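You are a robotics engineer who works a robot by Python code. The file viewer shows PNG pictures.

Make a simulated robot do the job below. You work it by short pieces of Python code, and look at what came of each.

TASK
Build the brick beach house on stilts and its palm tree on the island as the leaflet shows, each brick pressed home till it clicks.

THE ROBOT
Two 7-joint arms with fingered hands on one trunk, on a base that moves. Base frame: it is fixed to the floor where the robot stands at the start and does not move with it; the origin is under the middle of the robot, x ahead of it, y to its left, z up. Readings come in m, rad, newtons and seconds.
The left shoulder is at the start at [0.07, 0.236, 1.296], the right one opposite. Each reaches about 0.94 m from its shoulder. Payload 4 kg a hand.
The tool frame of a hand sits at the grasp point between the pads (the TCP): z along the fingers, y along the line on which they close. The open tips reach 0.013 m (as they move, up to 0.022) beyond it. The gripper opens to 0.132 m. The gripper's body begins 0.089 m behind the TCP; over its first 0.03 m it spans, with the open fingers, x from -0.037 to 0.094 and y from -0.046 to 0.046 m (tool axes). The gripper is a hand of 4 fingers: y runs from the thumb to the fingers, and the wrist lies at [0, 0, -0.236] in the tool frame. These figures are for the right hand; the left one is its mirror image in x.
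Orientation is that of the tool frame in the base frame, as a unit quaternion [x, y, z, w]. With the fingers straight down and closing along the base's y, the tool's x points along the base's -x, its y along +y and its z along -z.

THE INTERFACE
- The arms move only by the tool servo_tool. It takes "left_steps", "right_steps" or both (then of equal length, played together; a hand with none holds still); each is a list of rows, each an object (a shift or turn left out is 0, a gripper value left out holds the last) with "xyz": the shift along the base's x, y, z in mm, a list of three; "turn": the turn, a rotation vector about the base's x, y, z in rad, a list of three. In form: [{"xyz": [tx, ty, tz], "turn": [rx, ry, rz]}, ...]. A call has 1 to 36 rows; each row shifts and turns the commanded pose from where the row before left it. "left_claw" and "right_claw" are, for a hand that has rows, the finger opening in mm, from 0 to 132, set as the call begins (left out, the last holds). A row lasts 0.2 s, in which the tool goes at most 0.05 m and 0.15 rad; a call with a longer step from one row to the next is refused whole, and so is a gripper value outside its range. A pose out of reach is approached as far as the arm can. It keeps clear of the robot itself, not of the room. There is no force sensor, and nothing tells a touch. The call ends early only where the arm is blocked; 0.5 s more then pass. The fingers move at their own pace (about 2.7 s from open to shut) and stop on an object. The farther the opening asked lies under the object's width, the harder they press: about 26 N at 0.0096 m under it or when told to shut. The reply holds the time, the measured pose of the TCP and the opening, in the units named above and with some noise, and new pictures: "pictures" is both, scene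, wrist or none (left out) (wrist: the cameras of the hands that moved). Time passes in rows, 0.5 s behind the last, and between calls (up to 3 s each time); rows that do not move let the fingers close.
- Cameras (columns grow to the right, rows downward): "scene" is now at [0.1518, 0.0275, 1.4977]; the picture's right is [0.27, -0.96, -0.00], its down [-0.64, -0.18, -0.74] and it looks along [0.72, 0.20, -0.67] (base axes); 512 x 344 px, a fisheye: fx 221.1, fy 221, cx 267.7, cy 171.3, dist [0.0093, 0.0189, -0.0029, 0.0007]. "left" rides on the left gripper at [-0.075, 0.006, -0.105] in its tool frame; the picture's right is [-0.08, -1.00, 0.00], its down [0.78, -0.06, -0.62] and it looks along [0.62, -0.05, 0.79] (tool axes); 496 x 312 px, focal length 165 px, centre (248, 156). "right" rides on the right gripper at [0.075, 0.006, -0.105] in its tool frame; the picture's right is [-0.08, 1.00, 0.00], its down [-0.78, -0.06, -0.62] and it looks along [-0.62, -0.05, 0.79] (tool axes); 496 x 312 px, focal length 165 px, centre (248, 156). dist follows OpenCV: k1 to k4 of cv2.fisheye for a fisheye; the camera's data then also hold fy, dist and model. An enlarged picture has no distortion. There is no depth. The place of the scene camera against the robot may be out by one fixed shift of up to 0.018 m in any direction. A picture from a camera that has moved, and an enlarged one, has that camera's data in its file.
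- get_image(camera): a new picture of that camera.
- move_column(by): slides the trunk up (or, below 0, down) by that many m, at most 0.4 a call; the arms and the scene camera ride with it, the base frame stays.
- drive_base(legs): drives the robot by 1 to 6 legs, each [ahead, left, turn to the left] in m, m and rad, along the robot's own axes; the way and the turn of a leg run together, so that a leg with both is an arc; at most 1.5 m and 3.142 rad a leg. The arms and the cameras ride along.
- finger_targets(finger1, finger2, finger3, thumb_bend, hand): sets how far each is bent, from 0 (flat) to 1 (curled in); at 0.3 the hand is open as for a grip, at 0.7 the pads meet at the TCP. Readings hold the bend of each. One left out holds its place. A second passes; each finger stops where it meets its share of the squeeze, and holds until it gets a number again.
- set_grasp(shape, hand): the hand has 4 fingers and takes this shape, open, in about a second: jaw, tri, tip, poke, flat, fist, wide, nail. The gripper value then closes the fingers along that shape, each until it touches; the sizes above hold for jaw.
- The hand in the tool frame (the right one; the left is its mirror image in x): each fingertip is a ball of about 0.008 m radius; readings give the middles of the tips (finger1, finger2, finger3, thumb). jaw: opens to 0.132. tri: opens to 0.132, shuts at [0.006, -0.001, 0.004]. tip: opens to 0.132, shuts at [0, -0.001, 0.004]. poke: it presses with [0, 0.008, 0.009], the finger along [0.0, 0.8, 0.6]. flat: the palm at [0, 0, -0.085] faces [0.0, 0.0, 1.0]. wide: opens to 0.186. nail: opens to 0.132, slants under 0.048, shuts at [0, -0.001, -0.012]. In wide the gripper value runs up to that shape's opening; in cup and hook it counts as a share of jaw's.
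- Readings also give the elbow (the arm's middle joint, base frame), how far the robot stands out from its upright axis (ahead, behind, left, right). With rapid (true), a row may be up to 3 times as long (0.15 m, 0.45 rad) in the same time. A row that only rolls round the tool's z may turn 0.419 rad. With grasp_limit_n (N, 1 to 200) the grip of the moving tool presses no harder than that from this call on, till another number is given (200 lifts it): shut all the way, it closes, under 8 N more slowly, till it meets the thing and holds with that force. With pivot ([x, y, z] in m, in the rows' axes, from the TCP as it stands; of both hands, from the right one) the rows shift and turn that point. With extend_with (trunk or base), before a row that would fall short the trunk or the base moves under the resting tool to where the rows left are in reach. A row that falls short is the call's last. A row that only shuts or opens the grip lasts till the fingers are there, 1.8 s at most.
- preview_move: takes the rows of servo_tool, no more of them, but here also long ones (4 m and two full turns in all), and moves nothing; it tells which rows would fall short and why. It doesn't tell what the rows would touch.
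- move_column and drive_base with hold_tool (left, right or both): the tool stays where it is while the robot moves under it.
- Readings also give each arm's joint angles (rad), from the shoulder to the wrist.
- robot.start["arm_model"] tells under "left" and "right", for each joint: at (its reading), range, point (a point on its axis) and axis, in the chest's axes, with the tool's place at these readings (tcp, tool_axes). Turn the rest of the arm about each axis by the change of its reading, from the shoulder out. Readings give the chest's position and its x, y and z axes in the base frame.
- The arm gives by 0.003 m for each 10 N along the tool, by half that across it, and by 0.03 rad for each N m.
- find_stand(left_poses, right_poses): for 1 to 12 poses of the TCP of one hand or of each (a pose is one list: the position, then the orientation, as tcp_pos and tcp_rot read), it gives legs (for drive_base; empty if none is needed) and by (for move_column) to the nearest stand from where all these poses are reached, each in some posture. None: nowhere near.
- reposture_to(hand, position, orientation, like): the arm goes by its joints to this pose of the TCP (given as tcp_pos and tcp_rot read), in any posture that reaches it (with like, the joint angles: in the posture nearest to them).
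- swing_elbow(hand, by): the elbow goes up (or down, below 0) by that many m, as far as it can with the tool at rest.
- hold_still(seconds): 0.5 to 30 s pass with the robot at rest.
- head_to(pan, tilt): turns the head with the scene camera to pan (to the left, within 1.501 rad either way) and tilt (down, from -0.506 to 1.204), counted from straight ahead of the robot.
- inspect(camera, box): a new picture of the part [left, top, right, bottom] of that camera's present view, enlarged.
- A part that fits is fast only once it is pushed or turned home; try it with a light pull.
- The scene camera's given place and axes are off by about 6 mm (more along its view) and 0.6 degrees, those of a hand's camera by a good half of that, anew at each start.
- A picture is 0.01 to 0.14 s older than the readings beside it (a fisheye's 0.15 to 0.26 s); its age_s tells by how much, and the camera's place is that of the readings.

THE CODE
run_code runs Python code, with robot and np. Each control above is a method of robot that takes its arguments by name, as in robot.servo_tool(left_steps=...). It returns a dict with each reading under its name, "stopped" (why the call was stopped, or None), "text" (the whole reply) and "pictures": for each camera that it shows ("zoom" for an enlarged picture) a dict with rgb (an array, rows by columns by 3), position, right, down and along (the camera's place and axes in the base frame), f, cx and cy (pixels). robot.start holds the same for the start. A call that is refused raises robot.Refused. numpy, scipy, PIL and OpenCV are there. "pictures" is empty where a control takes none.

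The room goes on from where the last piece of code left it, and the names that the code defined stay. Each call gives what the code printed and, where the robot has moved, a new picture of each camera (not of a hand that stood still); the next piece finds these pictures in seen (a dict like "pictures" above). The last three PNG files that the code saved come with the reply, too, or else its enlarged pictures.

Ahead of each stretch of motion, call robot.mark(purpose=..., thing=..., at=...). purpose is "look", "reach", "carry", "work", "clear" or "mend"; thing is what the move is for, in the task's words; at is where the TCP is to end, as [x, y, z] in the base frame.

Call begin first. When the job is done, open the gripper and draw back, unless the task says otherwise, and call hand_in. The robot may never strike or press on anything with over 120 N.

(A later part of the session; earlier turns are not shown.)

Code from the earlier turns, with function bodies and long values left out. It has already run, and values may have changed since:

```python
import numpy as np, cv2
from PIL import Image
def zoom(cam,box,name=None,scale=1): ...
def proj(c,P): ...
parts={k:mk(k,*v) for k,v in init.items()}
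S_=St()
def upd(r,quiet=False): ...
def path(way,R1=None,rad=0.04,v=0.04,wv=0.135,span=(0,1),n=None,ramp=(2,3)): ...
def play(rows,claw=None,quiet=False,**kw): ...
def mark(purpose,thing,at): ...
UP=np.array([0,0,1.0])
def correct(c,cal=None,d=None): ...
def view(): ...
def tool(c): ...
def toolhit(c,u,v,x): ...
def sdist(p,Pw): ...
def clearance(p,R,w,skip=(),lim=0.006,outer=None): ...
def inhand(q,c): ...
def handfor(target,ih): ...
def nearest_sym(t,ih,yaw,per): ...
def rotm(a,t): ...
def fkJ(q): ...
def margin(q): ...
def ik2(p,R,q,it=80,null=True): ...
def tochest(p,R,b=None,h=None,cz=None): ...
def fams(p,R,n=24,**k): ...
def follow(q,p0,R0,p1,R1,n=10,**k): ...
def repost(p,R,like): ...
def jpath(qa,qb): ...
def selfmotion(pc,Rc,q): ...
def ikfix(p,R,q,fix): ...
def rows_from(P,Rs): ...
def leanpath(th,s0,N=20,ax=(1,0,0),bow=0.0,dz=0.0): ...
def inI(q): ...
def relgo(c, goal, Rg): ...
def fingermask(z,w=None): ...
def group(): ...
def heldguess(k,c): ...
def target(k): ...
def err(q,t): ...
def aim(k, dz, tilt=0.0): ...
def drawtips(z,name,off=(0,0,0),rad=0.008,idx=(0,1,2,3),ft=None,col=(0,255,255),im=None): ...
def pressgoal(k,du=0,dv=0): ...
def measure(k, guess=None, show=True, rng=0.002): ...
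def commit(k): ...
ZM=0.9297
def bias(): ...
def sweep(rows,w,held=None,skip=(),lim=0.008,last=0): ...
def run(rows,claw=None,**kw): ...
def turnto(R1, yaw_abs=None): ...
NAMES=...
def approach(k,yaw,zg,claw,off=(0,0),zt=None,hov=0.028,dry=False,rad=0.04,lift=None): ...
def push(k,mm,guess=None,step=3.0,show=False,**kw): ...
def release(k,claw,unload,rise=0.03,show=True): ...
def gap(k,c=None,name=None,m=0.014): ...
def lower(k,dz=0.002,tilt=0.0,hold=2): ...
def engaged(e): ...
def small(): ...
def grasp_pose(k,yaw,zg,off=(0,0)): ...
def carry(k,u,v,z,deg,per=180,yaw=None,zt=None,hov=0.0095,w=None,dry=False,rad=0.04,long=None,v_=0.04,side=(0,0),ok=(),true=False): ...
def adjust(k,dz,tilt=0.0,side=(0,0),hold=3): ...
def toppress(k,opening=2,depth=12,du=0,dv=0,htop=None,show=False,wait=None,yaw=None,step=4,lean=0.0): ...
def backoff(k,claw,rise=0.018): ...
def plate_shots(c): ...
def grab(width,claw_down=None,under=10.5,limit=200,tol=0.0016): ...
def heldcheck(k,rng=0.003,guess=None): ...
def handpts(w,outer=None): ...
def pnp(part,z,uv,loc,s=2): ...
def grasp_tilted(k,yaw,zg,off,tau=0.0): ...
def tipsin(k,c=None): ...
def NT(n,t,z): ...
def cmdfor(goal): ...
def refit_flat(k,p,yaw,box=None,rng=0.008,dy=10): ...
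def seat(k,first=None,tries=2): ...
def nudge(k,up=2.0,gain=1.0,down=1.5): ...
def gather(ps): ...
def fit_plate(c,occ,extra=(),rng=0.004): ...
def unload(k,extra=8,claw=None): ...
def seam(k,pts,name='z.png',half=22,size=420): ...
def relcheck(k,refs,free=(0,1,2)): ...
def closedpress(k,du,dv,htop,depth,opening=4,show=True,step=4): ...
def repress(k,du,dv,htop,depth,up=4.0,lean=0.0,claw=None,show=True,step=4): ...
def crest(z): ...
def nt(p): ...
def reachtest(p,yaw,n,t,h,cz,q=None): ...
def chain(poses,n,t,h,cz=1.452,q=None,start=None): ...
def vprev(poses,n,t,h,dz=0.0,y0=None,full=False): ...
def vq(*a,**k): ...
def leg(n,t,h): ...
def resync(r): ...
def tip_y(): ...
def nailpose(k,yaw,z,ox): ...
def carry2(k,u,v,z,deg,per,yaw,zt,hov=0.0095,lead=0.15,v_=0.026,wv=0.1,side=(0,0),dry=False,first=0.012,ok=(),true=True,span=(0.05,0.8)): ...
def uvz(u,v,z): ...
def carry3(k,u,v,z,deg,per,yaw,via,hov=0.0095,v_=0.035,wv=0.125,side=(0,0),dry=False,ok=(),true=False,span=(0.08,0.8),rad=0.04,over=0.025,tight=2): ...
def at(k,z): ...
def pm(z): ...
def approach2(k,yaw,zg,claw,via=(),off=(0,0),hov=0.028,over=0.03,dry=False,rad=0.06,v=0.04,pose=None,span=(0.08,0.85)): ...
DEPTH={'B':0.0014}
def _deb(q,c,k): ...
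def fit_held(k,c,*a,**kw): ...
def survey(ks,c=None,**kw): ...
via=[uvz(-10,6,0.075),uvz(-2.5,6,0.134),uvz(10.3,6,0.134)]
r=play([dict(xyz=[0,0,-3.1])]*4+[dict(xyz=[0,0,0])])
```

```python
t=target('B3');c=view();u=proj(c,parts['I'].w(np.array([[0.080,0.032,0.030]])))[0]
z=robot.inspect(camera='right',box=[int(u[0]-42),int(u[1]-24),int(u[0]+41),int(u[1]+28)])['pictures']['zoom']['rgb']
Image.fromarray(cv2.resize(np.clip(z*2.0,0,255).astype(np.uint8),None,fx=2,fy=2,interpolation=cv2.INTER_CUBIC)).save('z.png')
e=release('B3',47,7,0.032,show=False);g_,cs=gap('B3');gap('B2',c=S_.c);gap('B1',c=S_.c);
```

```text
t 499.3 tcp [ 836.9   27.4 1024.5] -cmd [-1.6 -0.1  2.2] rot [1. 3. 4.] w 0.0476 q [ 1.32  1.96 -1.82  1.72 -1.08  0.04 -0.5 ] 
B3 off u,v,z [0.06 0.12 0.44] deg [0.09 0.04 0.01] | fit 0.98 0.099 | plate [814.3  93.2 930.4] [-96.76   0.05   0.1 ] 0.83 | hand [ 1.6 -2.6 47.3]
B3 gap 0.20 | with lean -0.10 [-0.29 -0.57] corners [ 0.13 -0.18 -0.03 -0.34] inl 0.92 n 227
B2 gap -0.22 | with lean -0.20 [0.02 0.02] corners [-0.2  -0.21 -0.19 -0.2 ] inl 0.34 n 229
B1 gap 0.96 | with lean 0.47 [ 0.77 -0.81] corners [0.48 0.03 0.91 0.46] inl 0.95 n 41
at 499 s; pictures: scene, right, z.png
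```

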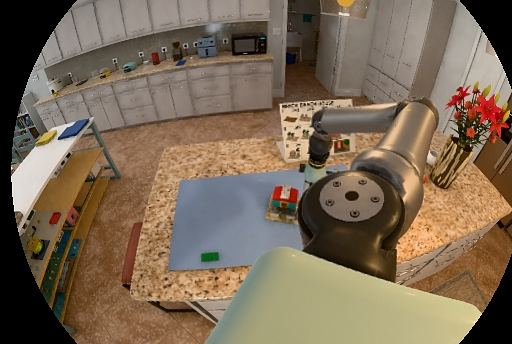

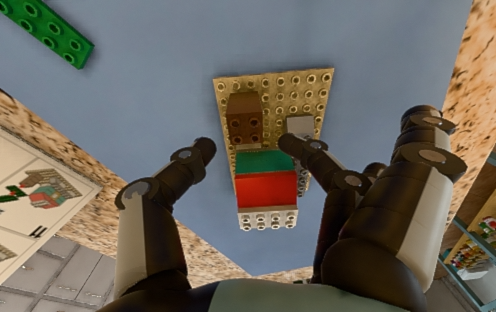

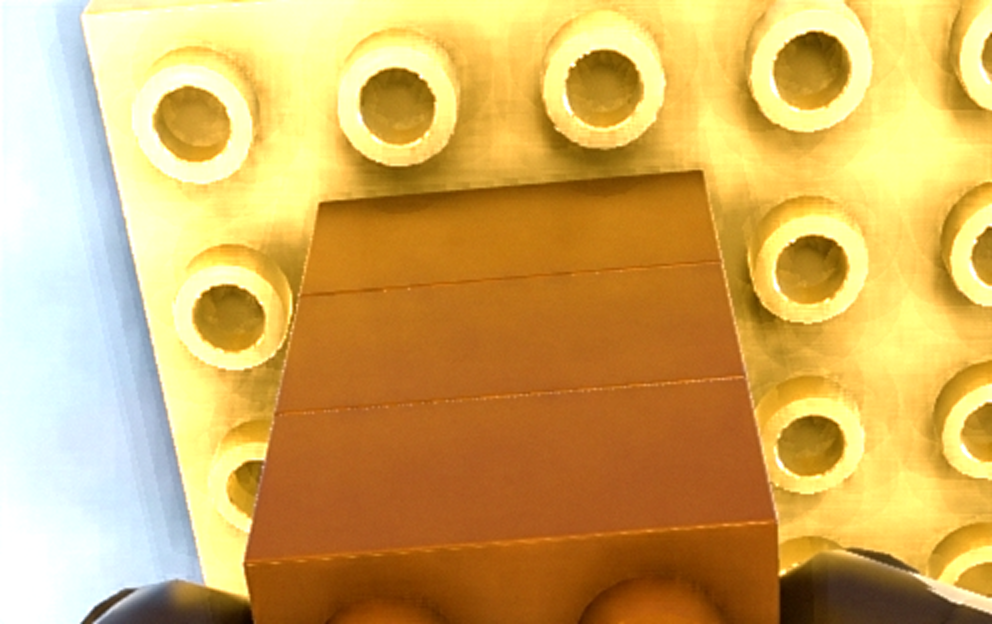

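```python
commit('B3');survey(['G1'],c=S_.c,rng=0.004)
mark('reach',NAMES['G'],at('G1',0))
r=robot.set_grasp(shape='nail',hand='right');upd(r);S_.tau=0.0;S_.b=bias()
pose=nailpose('G1',119,0.0,0)
approach2('G1',119,0.0,43,pose=pose,hov=0.024,over=0.03,via=[uvz(12.5,8,0.092)],v=0.03,dry=True)
print(robot.preview_move(right_steps=[dict(xyz=list((pose[0]+UP*0.03-S_.p)*1e3),turn=list((pose[1]*S_.R.inv()).as_rotvec())),dict(xyz=[0,0,-34])])['text'].split('\n')[0])
```

```text
G1 [998.83 -79.91 930.2 ] ypr deg [-61.13   0.     0.  ] {'n': 303, 'inl': np.float64(0.94), 'rms': 0.125, 'sd': array([0.34, 0.07, 0.38, 3.01])}
t 500.2 tcp [ 837.    27.1 1024.2] -cmd [-1.5 -0.4  1.9] rot [1. 3. 3.] w 0.1307 q [ 1.32  1.96 -1.82  1.72 -1.08  0.04 -0.5 ] 
yaw 118.9 rows 10 at grasp {} way {}
every row is in reach
every row is in reach
at 500 s; pictures: scene, right, 1587_zoom.png
```

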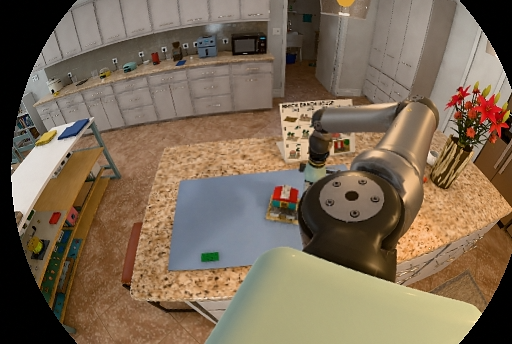

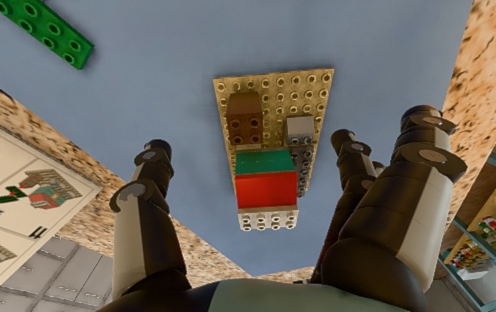

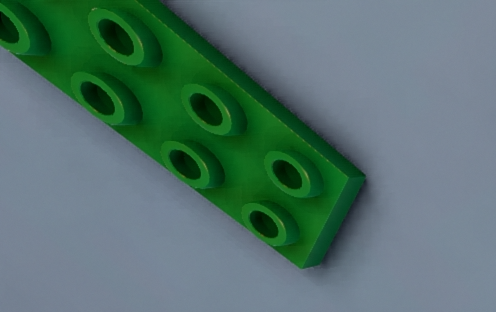

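```python
approach2('G1',119,0.0,43,pose=pose,hov=0.022,over=0.03,via=[uvz(12.5,8,0.092)],v=0.025)
tipsin('G1');print(S_.last['right_fingertips'])
```

```text
yaw 118.9 rows 12 at grasp {} way {}
t 503.5 tcp [995.8 -81.9 952.7] -cmd [-1.8 -0.6  2. ] rot [1. 6. 8.] w 0.0418 q [ 0.93  1.52 -2.12  0.74 -0.51  0.73 -1.2 ] 
G1 [998.55 -77.86 930.26] ypr deg [-61.03   0.     0.  ] {'n': 359, 'inl': np.float64(0.96), 'rms': 0.111, 'sd': array([0.07, 0.14, 0.25, 2.62])}
finger, thumb in the part frame [[2.7, -33.6, 33.3], [1.5, 27.4, 34.3]]
[[0.0229, 0.1014, -0.0119], [0.0002, 0.0291, -0.011], [-0.0229, 0.103, -0.012], [-0.0006, -0.0319, -0.0123]]
at 504 s; pictures: scene, right, l1.png
```

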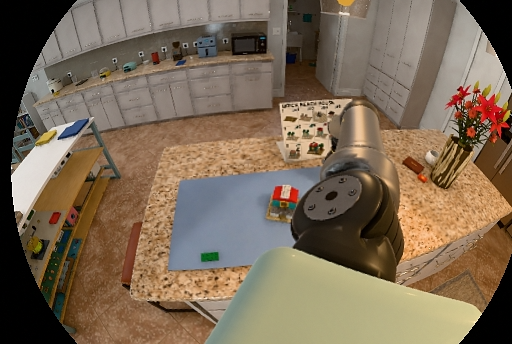

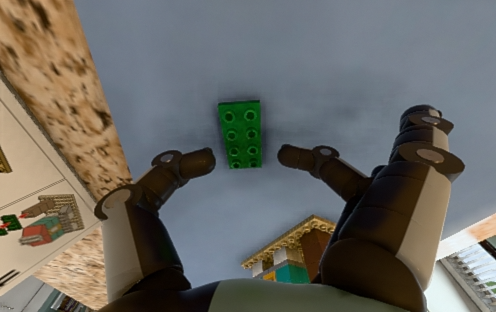

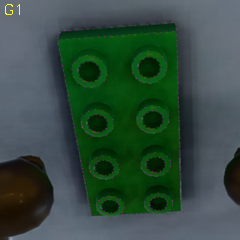

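```python
def naildown(k,yaw,z=-0.002):
    g,Rg=nailpose(k,yaw,z,0);g=g+Rg.apply([0,0.0005,0]);gc,Rc=relgo(S_.c,g,Rg);gc[2]+=parts[k].p[2]-ZM
    r=run(path([gc+UP*0.014,gc],Rc,v=0.008,span=(0,0.4),rad=0.006,ramp=(1,3)));print(r['right_fingertips'],r['right_bend'])
    S_.c=survey([k],rng=0.003);tipsin(k);o=parts[k].R.inv().apply(tool(S_.c)[0]-parts[k].p)*1e3;print('tcp in part',np.round(o,1))
    z=correct(zoom('right',[190,105,315,185]));drawtips(z,'l1.png',idx=(1,3));return o
o=naildown('G1',119)
```

```text
t 505.2 tcp [999.3 -78.9 927.6] -cmd [-0.1 -1.1  1.1] rot [3. 6. 3.] w 0.0421 q [ 0.78  1.45 -2.12  0.69 -0.33  0.76 -1.03] 
[[0.0229, 0.1014, -0.0119], [0.0002, 0.0291, -0.011], [-0.0236, 0.1034, -0.0125], [-0.0006, -0.0319, -0.0123]] [0.02, 0.61, 0.01, 0.42]
G1 [998.87 -76.58 929.81] ypr deg [-61.07   0.     0.  ] {'n': 357, 'inl': np.float64(0.94), 'rms': 0.107, 'sd': array([0.08, 0.14, 0.21, 2.6 ])}
finger, thumb in the part frame [[-0.3, -29.3, 7.3], [-0.8, 31.7, 8.8]]
tcp in part [-0.4 -0.2 -3.6]
at 505 s; pictures: scene, right, l1.png
```

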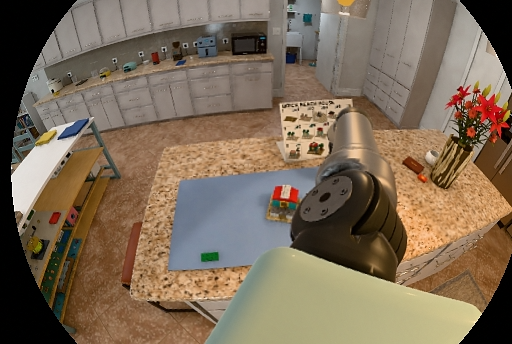

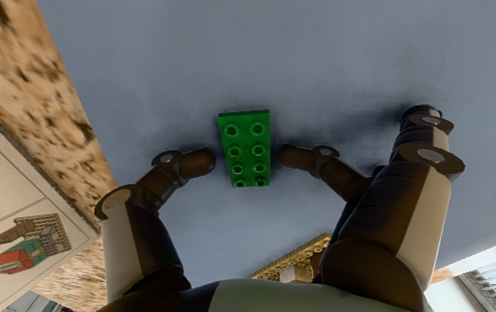

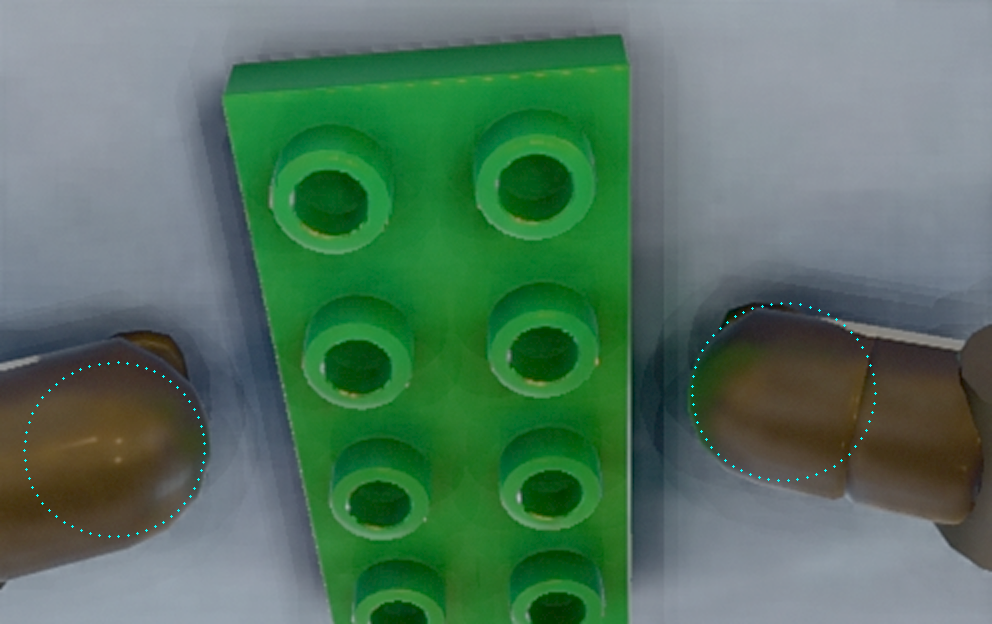

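```python
r=play([dict(xyz=[0,0,0])],claw=0,grasp_limit_n=5);print(r['right_fingertips'],r['right_bend'])
heldcheck('G1',guess=parts['G1']);tipsin('G1')
z=correct(zoom('right',[190,105,315,185]));drawtips(z,'l1.png',idx=(1,3));
```

```text
t 506.7 tcp [999.  -79.8 928. ] -cmd [-0.4 -2.   1.5] rot [3. 6. 3.] w 0.0259 q [ 0.79  1.45 -2.12  0.69 -0.33  0.77 -1.03] 
[[0.0223, 0.0972, -0.008], [0.0004, 0.0191, -0.011], [-0.0236, 0.0977, -0.0078], [-0.0003, -0.0235, -0.0135]] [0.07, 0.69, 0.06, 0.5]
held [-0.  -2.7 -2.1] [-179.8    0.    -0.1] 0.96 0.109 z 0.9314
finger, thumb in the part frame [[0.3, -21.8, 8.9], [-0.2, 20.8, 11.4]]
at 507 s; pictures: scene, right, g.png, l1.png
```

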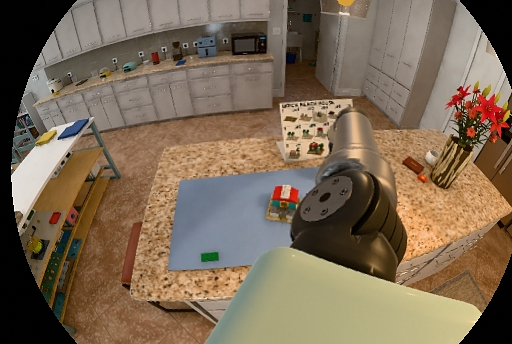

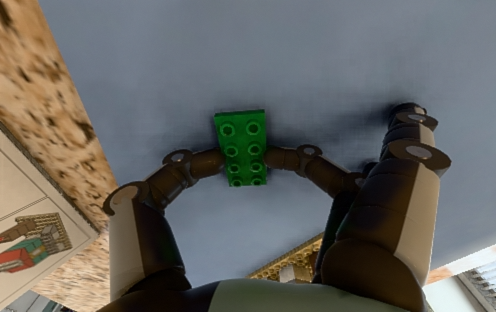

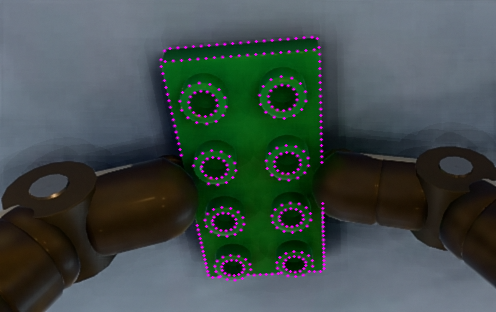

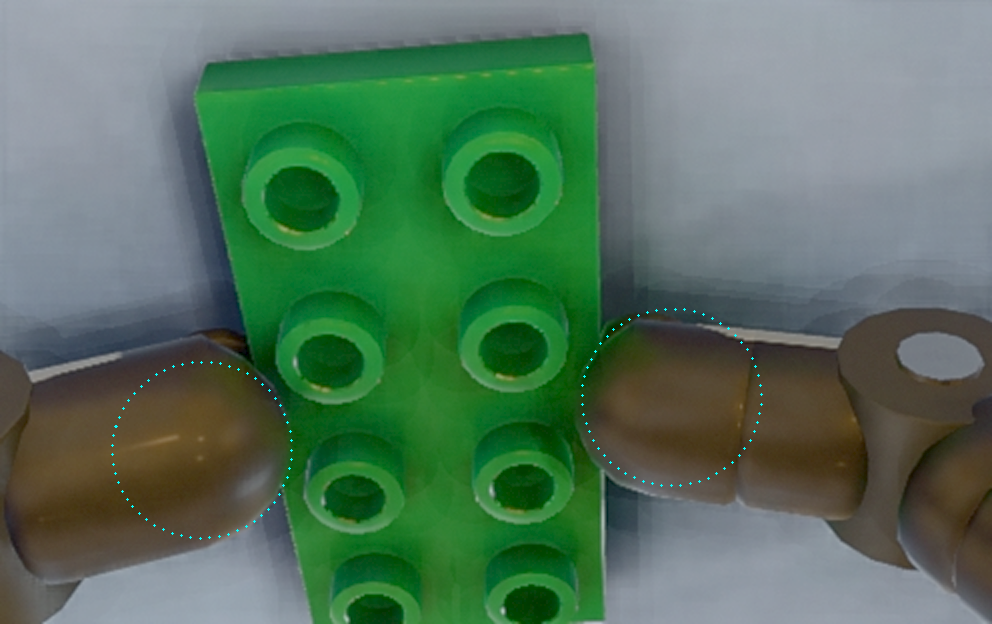

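```python
mark('carry',NAMES['G'],pm(0.064))
r=play([dict(xyz=[0,0,6]),dict(xyz=[0,0,8]),dict(xyz=[0,0,6])]);print(r['right_fingertips'],r['right_bend'])
heldcheck('G1',rng=0.003);tipsin('G1')
via=[S_.p+UP*0.018,uvz(12.8,12,0.09),uvz(10.3,6,0.092)]
carry3('G1',10,6,0.064,0,180,84,via,dry=True,hov=0.0105,over=0.008,true=True,v_=0.022,wv=0.08,rad=0.03);
```

```text
t 507.8 tcp [999.3 -77.9 946.3] -cmd [-0.1 -0.1 -0.2] rot [-2.  4.  3.] w 0.0233 q [ 0.91  1.51 -2.12  0.74 -0.49  0.72 -1.17] 
[[0.0225, 0.091, -0.0033], [0.0002, 0.0192, -0.0101], [-0.0229, 0.0912, -0.0034], [0.0006, -0.0234, -0.0123]] [0.12, 0.69, 0.12, 0.5]
held [-0.5 -2.6  0.1] [179.8   0.3   1.1] 0.95 0.109 z 0.9461
finger, thumb in the part frame [[0.7, -21.6, 10.6], [1.0, 21.0, 12.0]]
yaw 83.4 rows 16 at seat {'f2/B3': 3.6, 'th/B3': 2.8} way {}
every row is in reach
at 508 s; pictures: scene, right, g.png
```

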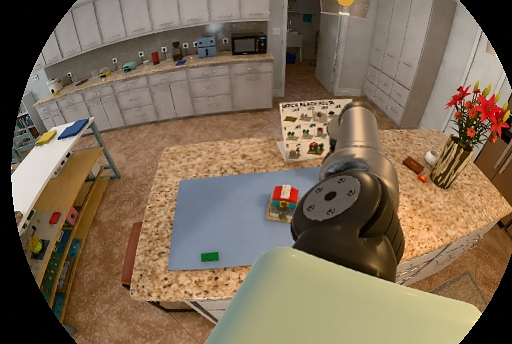

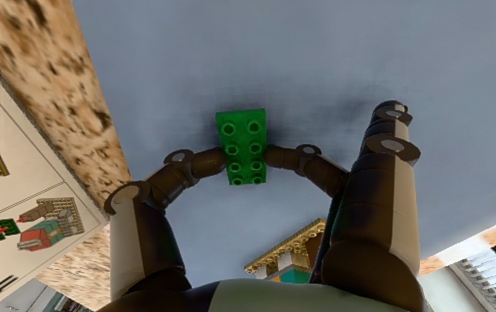

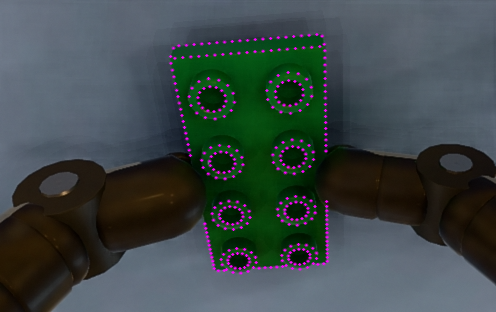

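```python
h0=S_.ih[0].copy();r=robot.hold_still(seconds=1.0);upd(r,True);heldcheck('G1',rng=0.002);d=(S_.ih[0]-h0)*1e3;print('creep',np.round(d,2))
if abs(d[2])<0.1:
    e=carry3('G1',10,6,0.064,0,180,84,via,hov=0.0105,over=0.008,true=True,v_=0.022,wv=0.08,rad=0.03);tipsin('G1')
```

```text
held [-0.5 -2.5 -0. ] [179.8   0.3   1.2] 0.95 0.106 z 0.9446
creep [ 0.02  0.06 -0.08]
yaw 83.4 rows 16 at seat {'f2/B3': 3.5, 'th/B3': 2.8} way {}
t 512.0 tcp [ 834.3   23.6 1004. ] -cmd [-1.5 -0.6 -0.4] rot [-1.  3.  7.] w 0.0232 q [ 1.31  1.94 -1.88  1.7  -1.03  0.04 -0.5 ] 
G1 off u,v,z [ 2.83 -0.94 10.24] deg [-0.38 -0.24  0.44] | fit 0.98 0.096 | plate [813.8  93.7 930.1] [-96.78   0.12   0.07] 0.88 | hand [-0.4 -2.5  0.1]
finger, thumb in the part frame [[0.6, -21.5, 10.5], [0.9, 21.1, 12.0]]
at 512 s; pictures: scene, right, g.png, m.png
```

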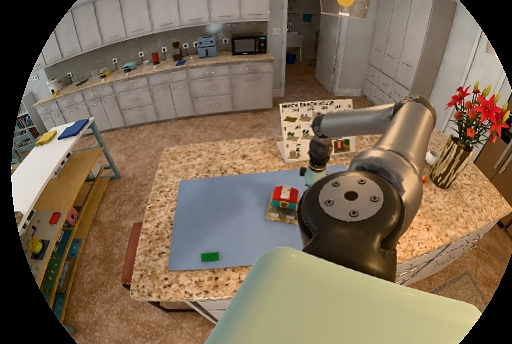

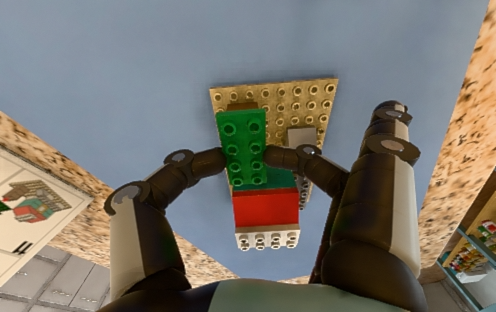

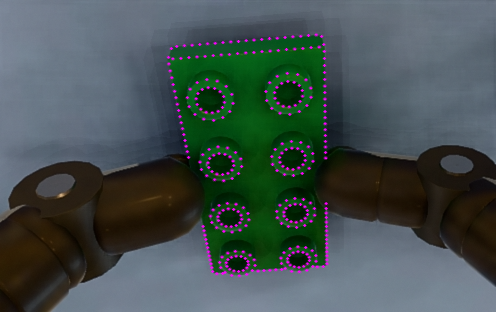

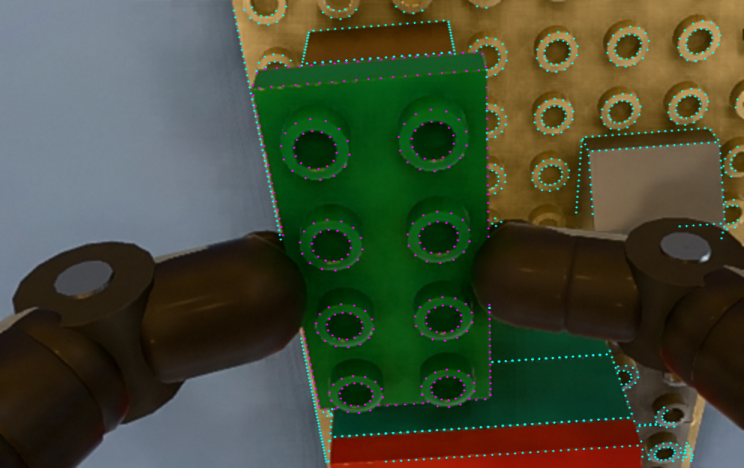

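```python
DEPTH['G']=0.0004
e=adjust('G1',0.0068,0,(0,0))
if np.abs(e[0][:2]).max()<1.6: e=lower('G1',dz=0.0024);tipsin('G1')
small()
```

```text
t 513.1 tcp [ 835.3   24.9 1002.8] -cmd [-1.8 -2.   1.8] rot [-2.  3.  2.] w 0.0232 q [ 1.31  1.93 -1.88  1.7  -1.02  0.04 -0.49] 
G1 off u,v,z [ 0.44 -0.5   8.9 ] deg [-0.37 -0.26 -0.05] | fit 0.96 0.096 | plate [813.7  94.8 930.9] [-96.71   0.08  -0.09] 0.87 | hand [-0.3 -2.5 -0.2]
t 514.6 tcp [836.   26.1 995.8] -cmd [-1.6 -1.2  1.3] rot [-2.  3.  1.] w 0.0238 q [ 1.3   1.92 -1.9   1.68 -1.    0.04 -0.49] 
G1 off u,v,z [-0.35 -0.09  2.94] deg [-0.31  0.28  0.07] | fit 0.96 0.091 | plate [814.6  94.4 930.6] [-96.85   0.14   0.05] 0.88 | hand [-0.2 -2.2 -0.8]
finger, thumb in the part frame [[-1.0, -20.9, 11.0], [0.2, 22.3, 12.1]]
at 515 s; pictures: scene, right, m.png
```

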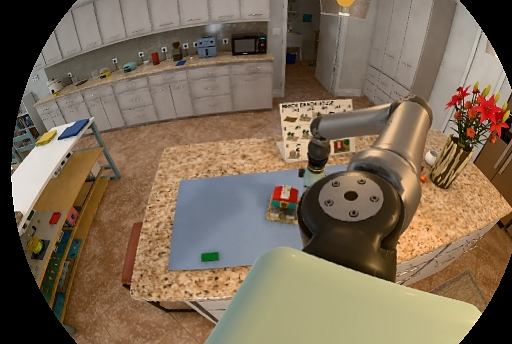

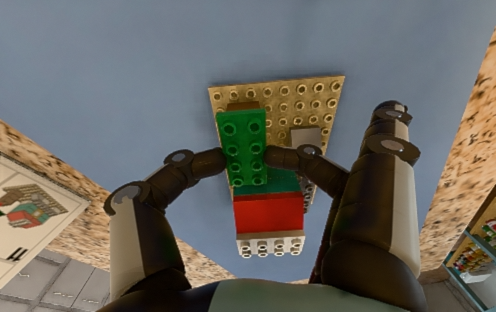

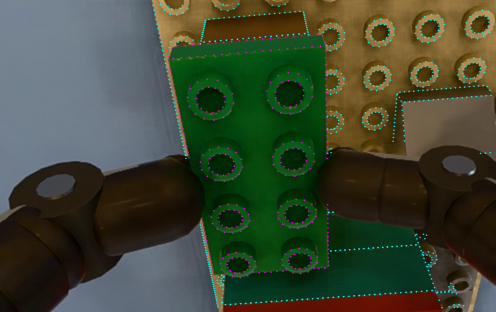

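```python
play([dict(xyz=[0,0,-1.5]),dict(xyz=[0,0,-2])],quiet=True)
r=play([dict(xyz=[0,0,-1]),dict(xyz=[0,0,-2.5]),dict(xyz=[0,0,-3]),dict(xyz=[0,0,-3]),dict(xyz=[0,0,-1.5]),dict(xyz=[0,0,0])],claw=0,grasp_limit_n=18);print(r['right_fingertips'],r['right_bend'])
parts['G1'].p-=UP*0.003
e=measure('G1','on',show=True,rng=0.003);tipsin('G1');gap('G1');
```

```text
t 516.7 tcp [836.2  26.  990.6] -cmd [-1.4 -1.3 10.6] rot [ 1. -5. -0.] w 0.0265 q [ 1.3   1.9  -1.92  1.66 -0.97  0.04 -0.48] 
[[0.0235, 0.0846, 0.0013], [0.0002, 0.0197, -0.0121], [-0.0227, 0.0829, 0.0017], [-0.0001, -0.0234, -0.0145]] [0.17, 0.69, 0.21, 0.5]
G1 off u,v,z [-0.47 -0.06 -0.4 ] deg [-0.35  0.51  0.09] | fit 0.96 0.091 | plate [815.3  95.9 930.1] [-96.83   0.22   0.06] 0.92 | hand [ 0.1 -1.7 -3.5]
finger, thumb in the part frame [[-0.1, -21.4, 8.8], [-0.4, 21.8, 10.7]]
G1 gap 0.05 | with lean 0.02 [-0.07 -0.14] corners [-0.04 -0.08  0.12  0.08] inl 0.92 n 333
at 517 s; pictures: scene, right, m.png
```

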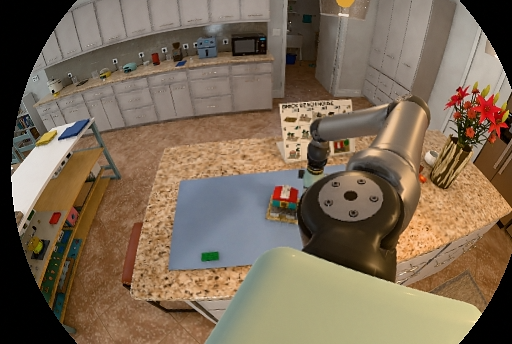

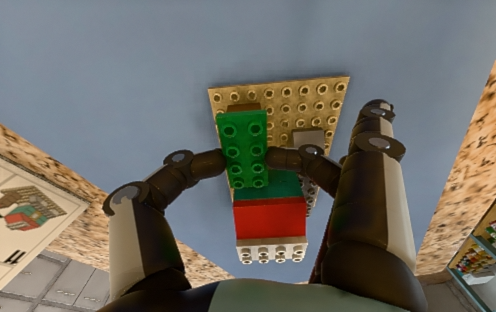

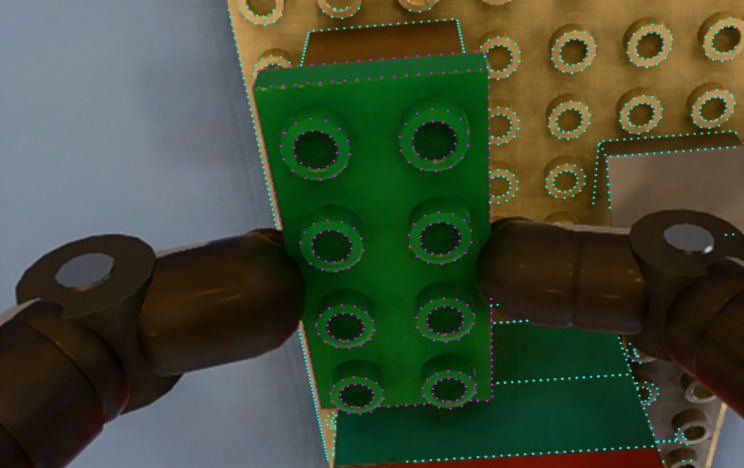

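```python
DEPTH['G']=0.001
e=release('G1',43,10,0.03,show=False);g_,cs=gap('G1')
if abs(g_)<0.3:
    commit('G1');S_.b=bias();pose=nailpose('G2',104,0.0,0)
    approach2('G2',104,0.0,43,pose=pose,hov=0.022,over=0.03,via=[uvz(9.8,5.6,0.122),uvz(-0.5,0.5,0.122)],v=0.038,rad=0.04)
    tipsin('G2')
```

```text
t 520.1 tcp [ 835.6   25.7 1020.3] -cmd [-2.  -1.6  0.3] rot [-1.  6.  4.] w 0.0419 q [ 1.28  1.96 -1.8   1.72 -1.08  0.05 -0.49] 
G1 off u,v,z [-0.19 -0.05  0.01] deg [-0.17  0.66 -0.  ] | fit 0.97 0.111 | plate [813.9  94.5 931. ] [-96.8    0.07   0.16] 0.87 | hand [ 0.5 -3.  25.6]
G1 gap 0.10 | with lean 0.07 [-0.03 -0.13] corners [ 0.01 -0.01  0.15  0.13] inl 0.91 n 361
yaw 104.4 rows 16 at grasp {} way {}
t 523.8 tcp [566.1 375.6 950.7] -cmd [-2.7 -0.6  0. ] rot [-4.  8. -0.] w 0.0419 q [ 1.22  0.97 -1.72  1.89 -1.2  -0.32  0.26] 
G2 [569.97 378.67 930.74] ypr deg [104.35   0.     0.  ] {'n': 359, 'inl': np.float64(0.97), 'rms': 0.116, 'sd': array([0.05, 0.16, 0.26, 2.51])}
finger, thumb in the part frame [[-2.0, 35.1, 30.7], [-1.5, -26.5, 31.3]]
at 524 s; pictures: scene, right, l1.png
```

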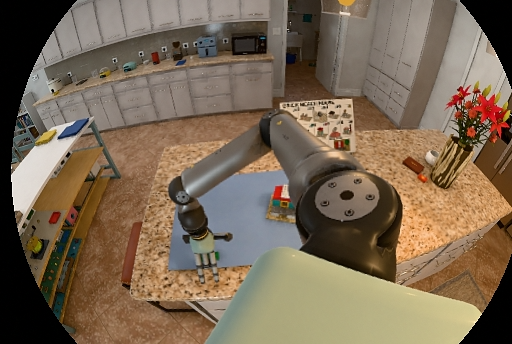

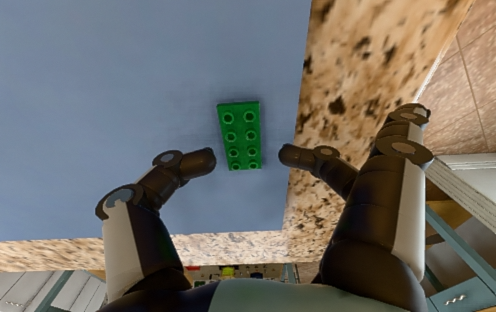

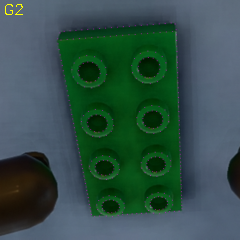

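```python
o=naildown('G2',104,z=-0.0032)
```

```text
t 525.1 tcp [569.4 377.6 927.8] -cmd [-2.5 -1.2  0.1] rot [-1.  7. -1.] w 0.0419 q [ 1.18  0.95 -1.74  1.84 -1.15 -0.35  0.23] 
[[0.0231, 0.0993, -0.0092], [0.0001, 0.0303, -0.0106], [-0.023, 0.1017, -0.012], [0.0, -0.0313, -0.0119]] [0.04, 0.61, 0.01, 0.42]
G2 [570.42 378.87 930.33] ypr deg [104.32   0.     0.  ] {'n': 357, 'inl': np.float64(0.96), 'rms': 0.119, 'sd': array([0.05, 0.16, 0.22, 2.58])}
finger, thumb in the part frame [[0.5, 32.5, 7.7], [0.4, -29.1, 9.3]]
tcp in part [ 0.5  2.2 -2.8]
at 525 s; pictures: scene, right, l1.png
```

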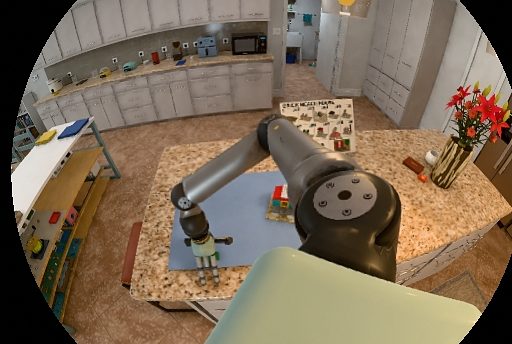

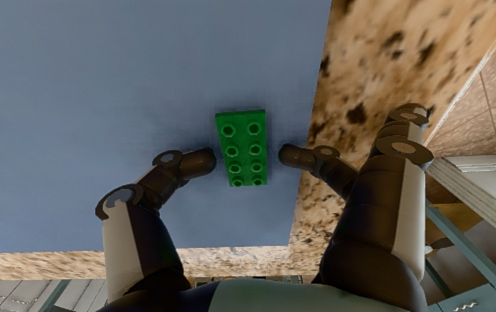

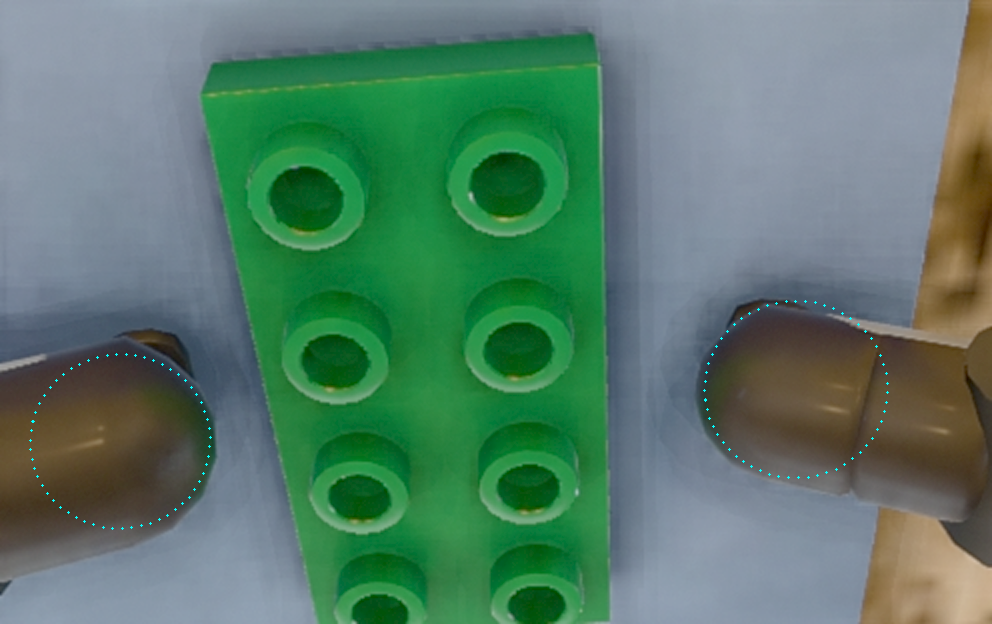

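```python
r=play([dict(xyz=[0,0,0])],claw=0,grasp_limit_n=5);print(r['right_fingertips'],r['right_bend'])
heldcheck('G2',guess=parts['G2']);o=tipsin('G2')
if abs(abs(o[0,1]-o[1,1])-42.7)<1.5 and o[:,2].max()<13:
    mark('carry',NAMES['G'],pm(0.0704))
    r=play([dict(xyz=[0,0,6]),dict(xyz=[0,0,8]),dict(xyz=[0,0,6])]);print(r['right_fingertips'],r['right_bend'])
    heldcheck('G2',rng=0.003);tipsin('G2')
    via=[S_.p+UP*0.015,uvz(-2,-3.5,0.075),uvz(8.5,-1.5,0.105),uvz(10.6,5,0.105)]
    carry3('G2',10,6,0.0704,90,180,174,via,dry=True,hov=0.0105,over=0.012,true=True,v_=0.026,wv=0.08,rad=0.05,span=(0.1,0.7));
```

```text
t 526.8 tcp [568.4 378.2 929.2] -cmd [-3.5 -0.6  1.5] rot [-1.  7. -1.] w 0.025 q [ 1.18  0.95 -1.74  1.84 -1.15 -0.35  0.23] 
[[0.0227, 0.0938, -0.0043], [-0.0002, 0.0193, -0.011], [-0.0233, 0.093, -0.0038], [-0.0004, -0.0237, -0.0132]] [0.1, 0.69, 0.11, 0.5]
held [ 0.6 -2.6 -1.8] [ 0.1 -0.2  0.5] 0.95 0.1 z 0.9304
finger, thumb in the part frame [[0.9, 22.0, 8.9], [1.0, -21.0, 11.6]]
t 528.0 tcp [567.5 378.3 948.5] -cmd [-4.4 -0.5  0.8] rot [-1.  7. -1.] w 0.0243 q [ 1.21  0.96 -1.72  1.88 -1.2  -0.33  0.26] 
[[0.0228, 0.0901, -0.0038], [-0.0002, 0.0193, -0.011], [-0.0235, 0.0819, 0.0009], [-0.0004, -0.0237, -0.0132]] [0.12, 0.69, 0.22, 0.5]
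held [ 0.  -2.9 -0.7] [-0.1 -0.6 -0.2] 0.94 0.094 z 0.9486
finger, thumb in the part frame [[0.3, 22.1, 10.3], [0.6, -20.9, 12.4]]
yaw 173.3 rows 28 at seat {'f2/G1': -2.4, 'th/R2': 5.1, 'th/G1': -1.4} way {}
every row is in reach
at 528 s; pictures: scene, right, g.png
```

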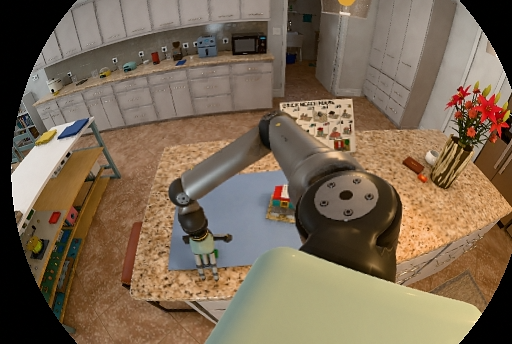

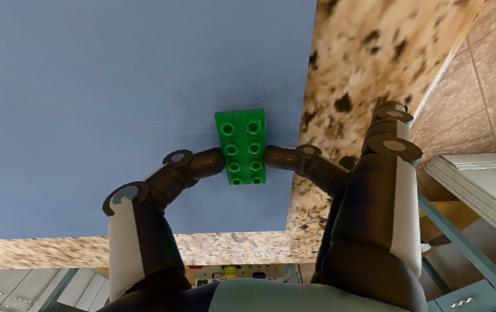

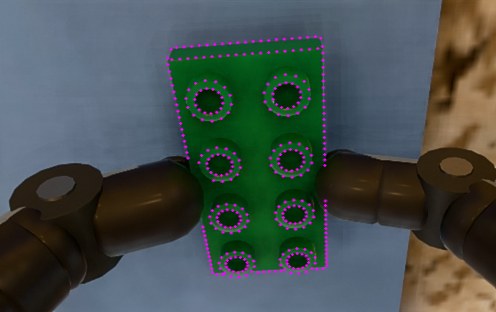

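```python
e=carry3('G2',10,6,0.0704,90,180,174,via,hov=0.0115,over=0.012,true=True,v_=0.026,wv=0.08,rad=0.05,span=(0.1,0.7));tipsin('G2');
```

```text
yaw 173.3 rows 28 at seat {'f2/G1': -2.4, 'th/R2': 5.1, 'th/G1': -1.4} way {}
t 533.6 tcp [ 836.4   24.4 1012. ] -cmd [-1.2  1.7  0.3] rot [-4. -2.  1.] w 0.0242 q [ 1.2   1.96 -1.79  1.76 -0.98  0.02 -2.03] 
G2 off u,v,z [ 2.59 -1.6  12.99] deg [ 0.55 -0.07  0.07] | fit 0.93 0.106 | plate [813.5  94.9 930.4] [-96.73   0.09   0.14] 0.84 | hand [ 0.6 -3.  -1.1]
finger, thumb in the part frame [[0.5, 21.5, 9.8], [1.1, -20.8, 12.0]]
at 534 s; pictures: scene, right, m.png
```

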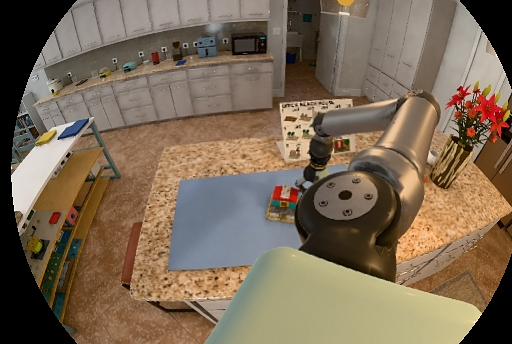

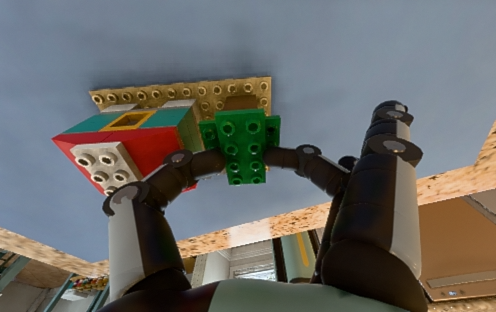

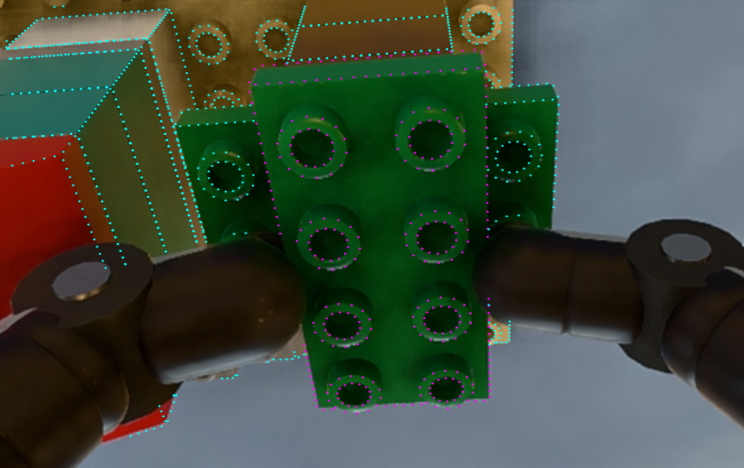

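```python
DEPTH['G']=0.0005
e=measure('G2',show=False)
e=adjust('G2',0.0068,0,(0,0));small();relcheck('G2',['G1'],free=(0,1));
```

```text
G2 off u,v,z [ 2.54 -1.85 12.66] deg [ 0.6  -0.02  0.11] | fit 0.93 0.106 | plate [813.5  95.  930.4] [-96.73   0.09   0.14] 0.83 | hand [ 0.3 -3.  -0.7]
t 534.9 tcp [ 837.9   23.3 1006.8] -cmd [-1.8 -1.7  0.9] rot [-4. -2.  3.] w 0.0236 q [ 1.22  1.96 -1.81  1.74 -0.98  0.02 -2.04] 
G2 off u,v,z [ 0.24 -0.34  6.77] deg [ 0.67 -4.05 -0.05] | fit 0.92 0.114 | plate [813.9  95.2 929.5] [-96.76  -0.05   0.17] 0.84 | hand [ 0.3 -3.5 -0.2]
refs shift [-0.1   0.05 -0.  ] 0.89 117 part [ 0.22 -0.57  6.41] [ 0.72 -4.11 -0.05] rel [ 0.32 -0.62  6.41]
at 535 s; pictures: scene, right, m.png
```

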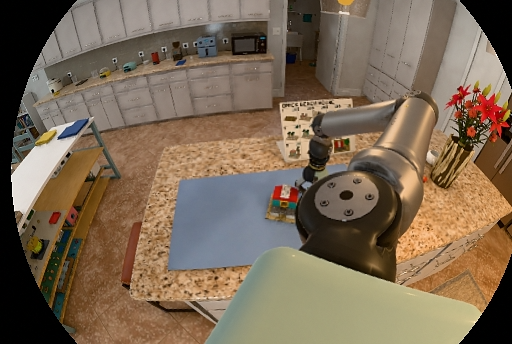

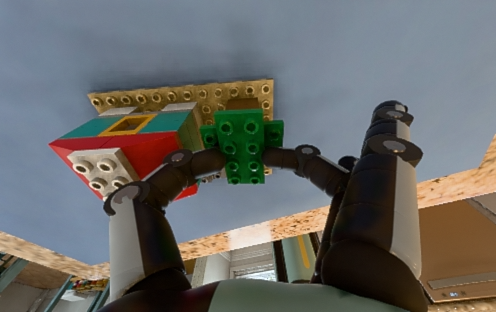

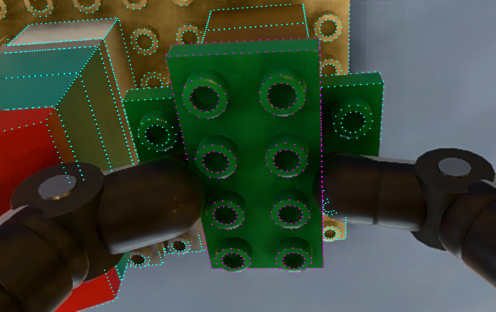

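```python
print(S_.last['right_fingertips'],S_.last['right_bend']);tipsin('G2')
e=lower('G2',dz=0.0026);tipsin('G2');print(S_.last['right_fingertips'],S_.last['right_bend']);small()
```

```text
[[0.0228, 0.0901, -0.0038], [-0.0005, 0.0183, -0.0125], [-0.0235, 0.0819, 0.0009], [-0.0002, -0.0244, -0.0107]] [0.12, 0.7, 0.23, 0.5]
finger, thumb in the part frame [[0.7, 22.6, 10.8], [0.6, -20.2, 11.8]]
t 536.4 tcp [ 838.    24.6 1002.3] -cmd [-2.1 -0.6  0.6] rot [-4. -2.  2.] w 0.0245 q [ 1.21  1.94 -1.82  1.73 -0.97  0.02 -2.04] 
G2 off u,v,z [0.08 0.07 3.15] deg [-0.74 -1.5  -0.02] | fit 0.94 0.105 | plate [813.3  96.1 931.4] [-96.75  -0.01   0.15] 0.83 | hand [-0.  -2.6 -0.7]
finger, thumb in the part frame [[-0.2, 21.2, 9.9], [1.3, -21.0, 11.2]]
[[0.0228, 0.0901, -0.0038], [0.0004, 0.0184, -0.0111], [-0.0235, 0.0819, 0.0009], [-0.0009, -0.0238, -0.0115]] [0.12, 0.69, 0.23, 0.5]
at 536 s; pictures: scene, right, m.png
```

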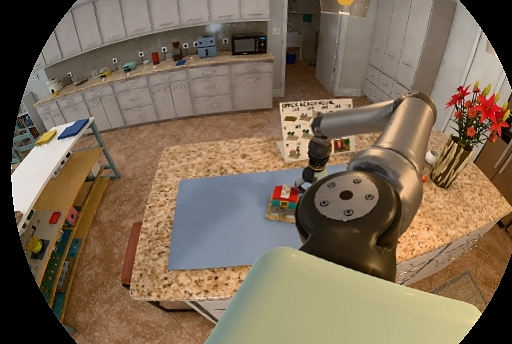

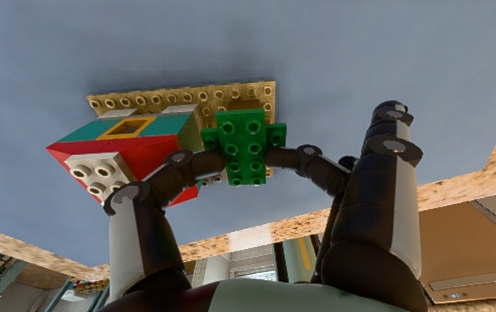

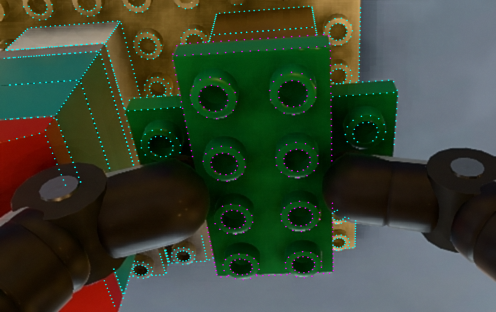

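```python
play([dict(xyz=[0,0,-1.5]),dict(xyz=[0,0,-2])],quiet=True)
r=play([dict(xyz=[0,0,-1]),dict(xyz=[0,0,-2.5]),dict(xyz=[0,0,-3]),dict(xyz=[0,0,-3]),dict(xyz=[0,0,-1]),dict(xyz=[0,0,0])],claw=0,grasp_limit_n=18);print(r['right_fingertips'],r['right_bend'])
parts['G2'].p-=UP*0.002
e=measure('G2','on',show=True,rng=0.003);tipsin('G2');gap('G2');
```

```text
t 538.6 tcp [838.9  25.3 997.7] -cmd [-1.2  0.1 10. ] rot [ 2. -7.  2.] w 0.0274 q [ 1.21  1.93 -1.84  1.72 -0.94  0.02 -2.04] 
[[0.0231, 0.0806, 0.003], [-0.0003, 0.02, -0.0134], [-0.0233, 0.0779, 0.0036], [0.0002, -0.0231, -0.014]] [0.24, 0.69, 0.26, 0.5]
G2 off u,v,z [-0.01 -0.12 -0.  ] deg [-1.11  0.29 -0.02] | fit 0.93 0.104 | plate [814.1  95.2 930.6] [-96.73  -0.06   0.22] 0.84 | hand [-0.1 -1.6 -2.7]
finger, thumb in the part frame [[0.5, 21.6, 10.7], [0.2, -21.5, 11.2]]
G2 gap -0.11 | with lean 0.02 [-0.68  0.43] corners [-0.24 -0.48  0.52  0.28] inl 0.92 n 337
at 539 s; pictures: scene, right, m.png
```

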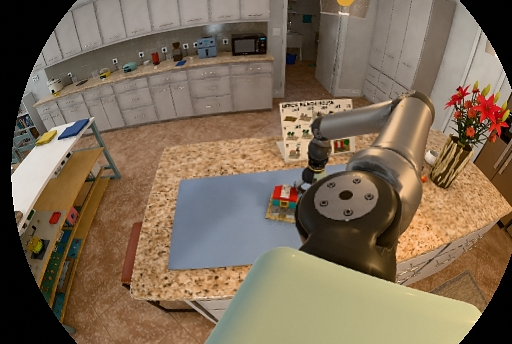

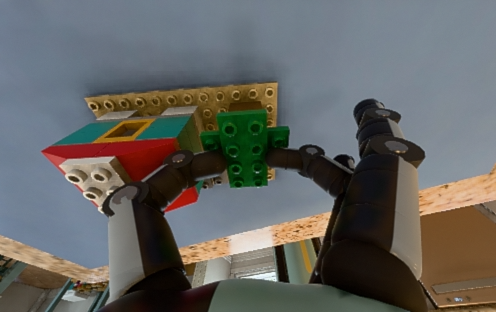

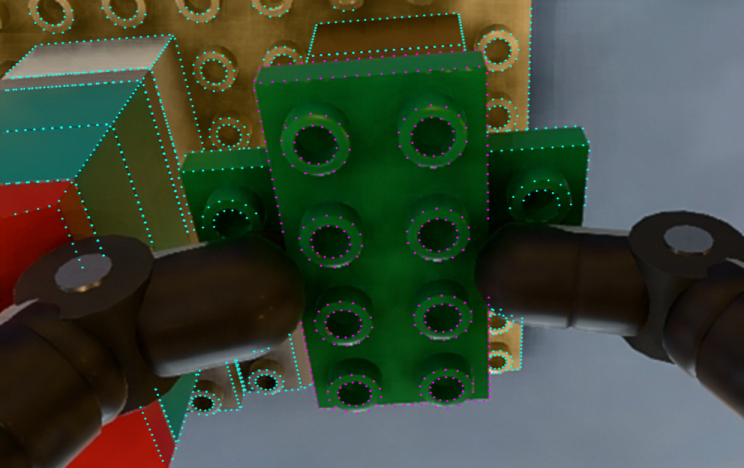

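```python
e=release('G2',41,9.5,0.018,show=True);g_,cs=gap('G2');gap('G1',c=S_.c);relcheck('G2',['G1']);tipsin('G2');
```

```text
t 542.1 tcp [ 839.8   24.8 1014.9] -cmd [-0.3 -0.4 -0.3] rot [-4. -2.  2.] w 0.0409 q [ 1.2   1.96 -1.78  1.75 -1.    0.03 -2.03] 
G2 off u,v,z [-0.16  0.22  0.36] deg [-0.99  0.06 -0.13] | fit 0.97 0.11 | plate [813.5  95.9 930.3] [-96.83  -0.02   0.15] 0.84 | hand [-0.4 -3.  13.8]
G2 gap -0.07 | with lean 0.09 [-0.8  -0.85] corners [-0.59 -0.12  0.3   0.77] inl 0.94 n 359
G1 gap -0.37 | with lean -0.38 [ 0.06 -0.38] corners [-0.61 -0.57 -0.18 -0.15] inl 0.56 n 354
refs shift [-0.15 -0.19 -0.58] 0.89 179 part [-0.21  0.01  0.05] [-0.87  0.12 -0.15] rel [-0.05  0.2   0.62]
finger, thumb in the part frame [[0.6, 31.8, 24.8], [0.9, -28.4, 25.1]]
at 542 s; pictures: scene, right, left, m.png
```

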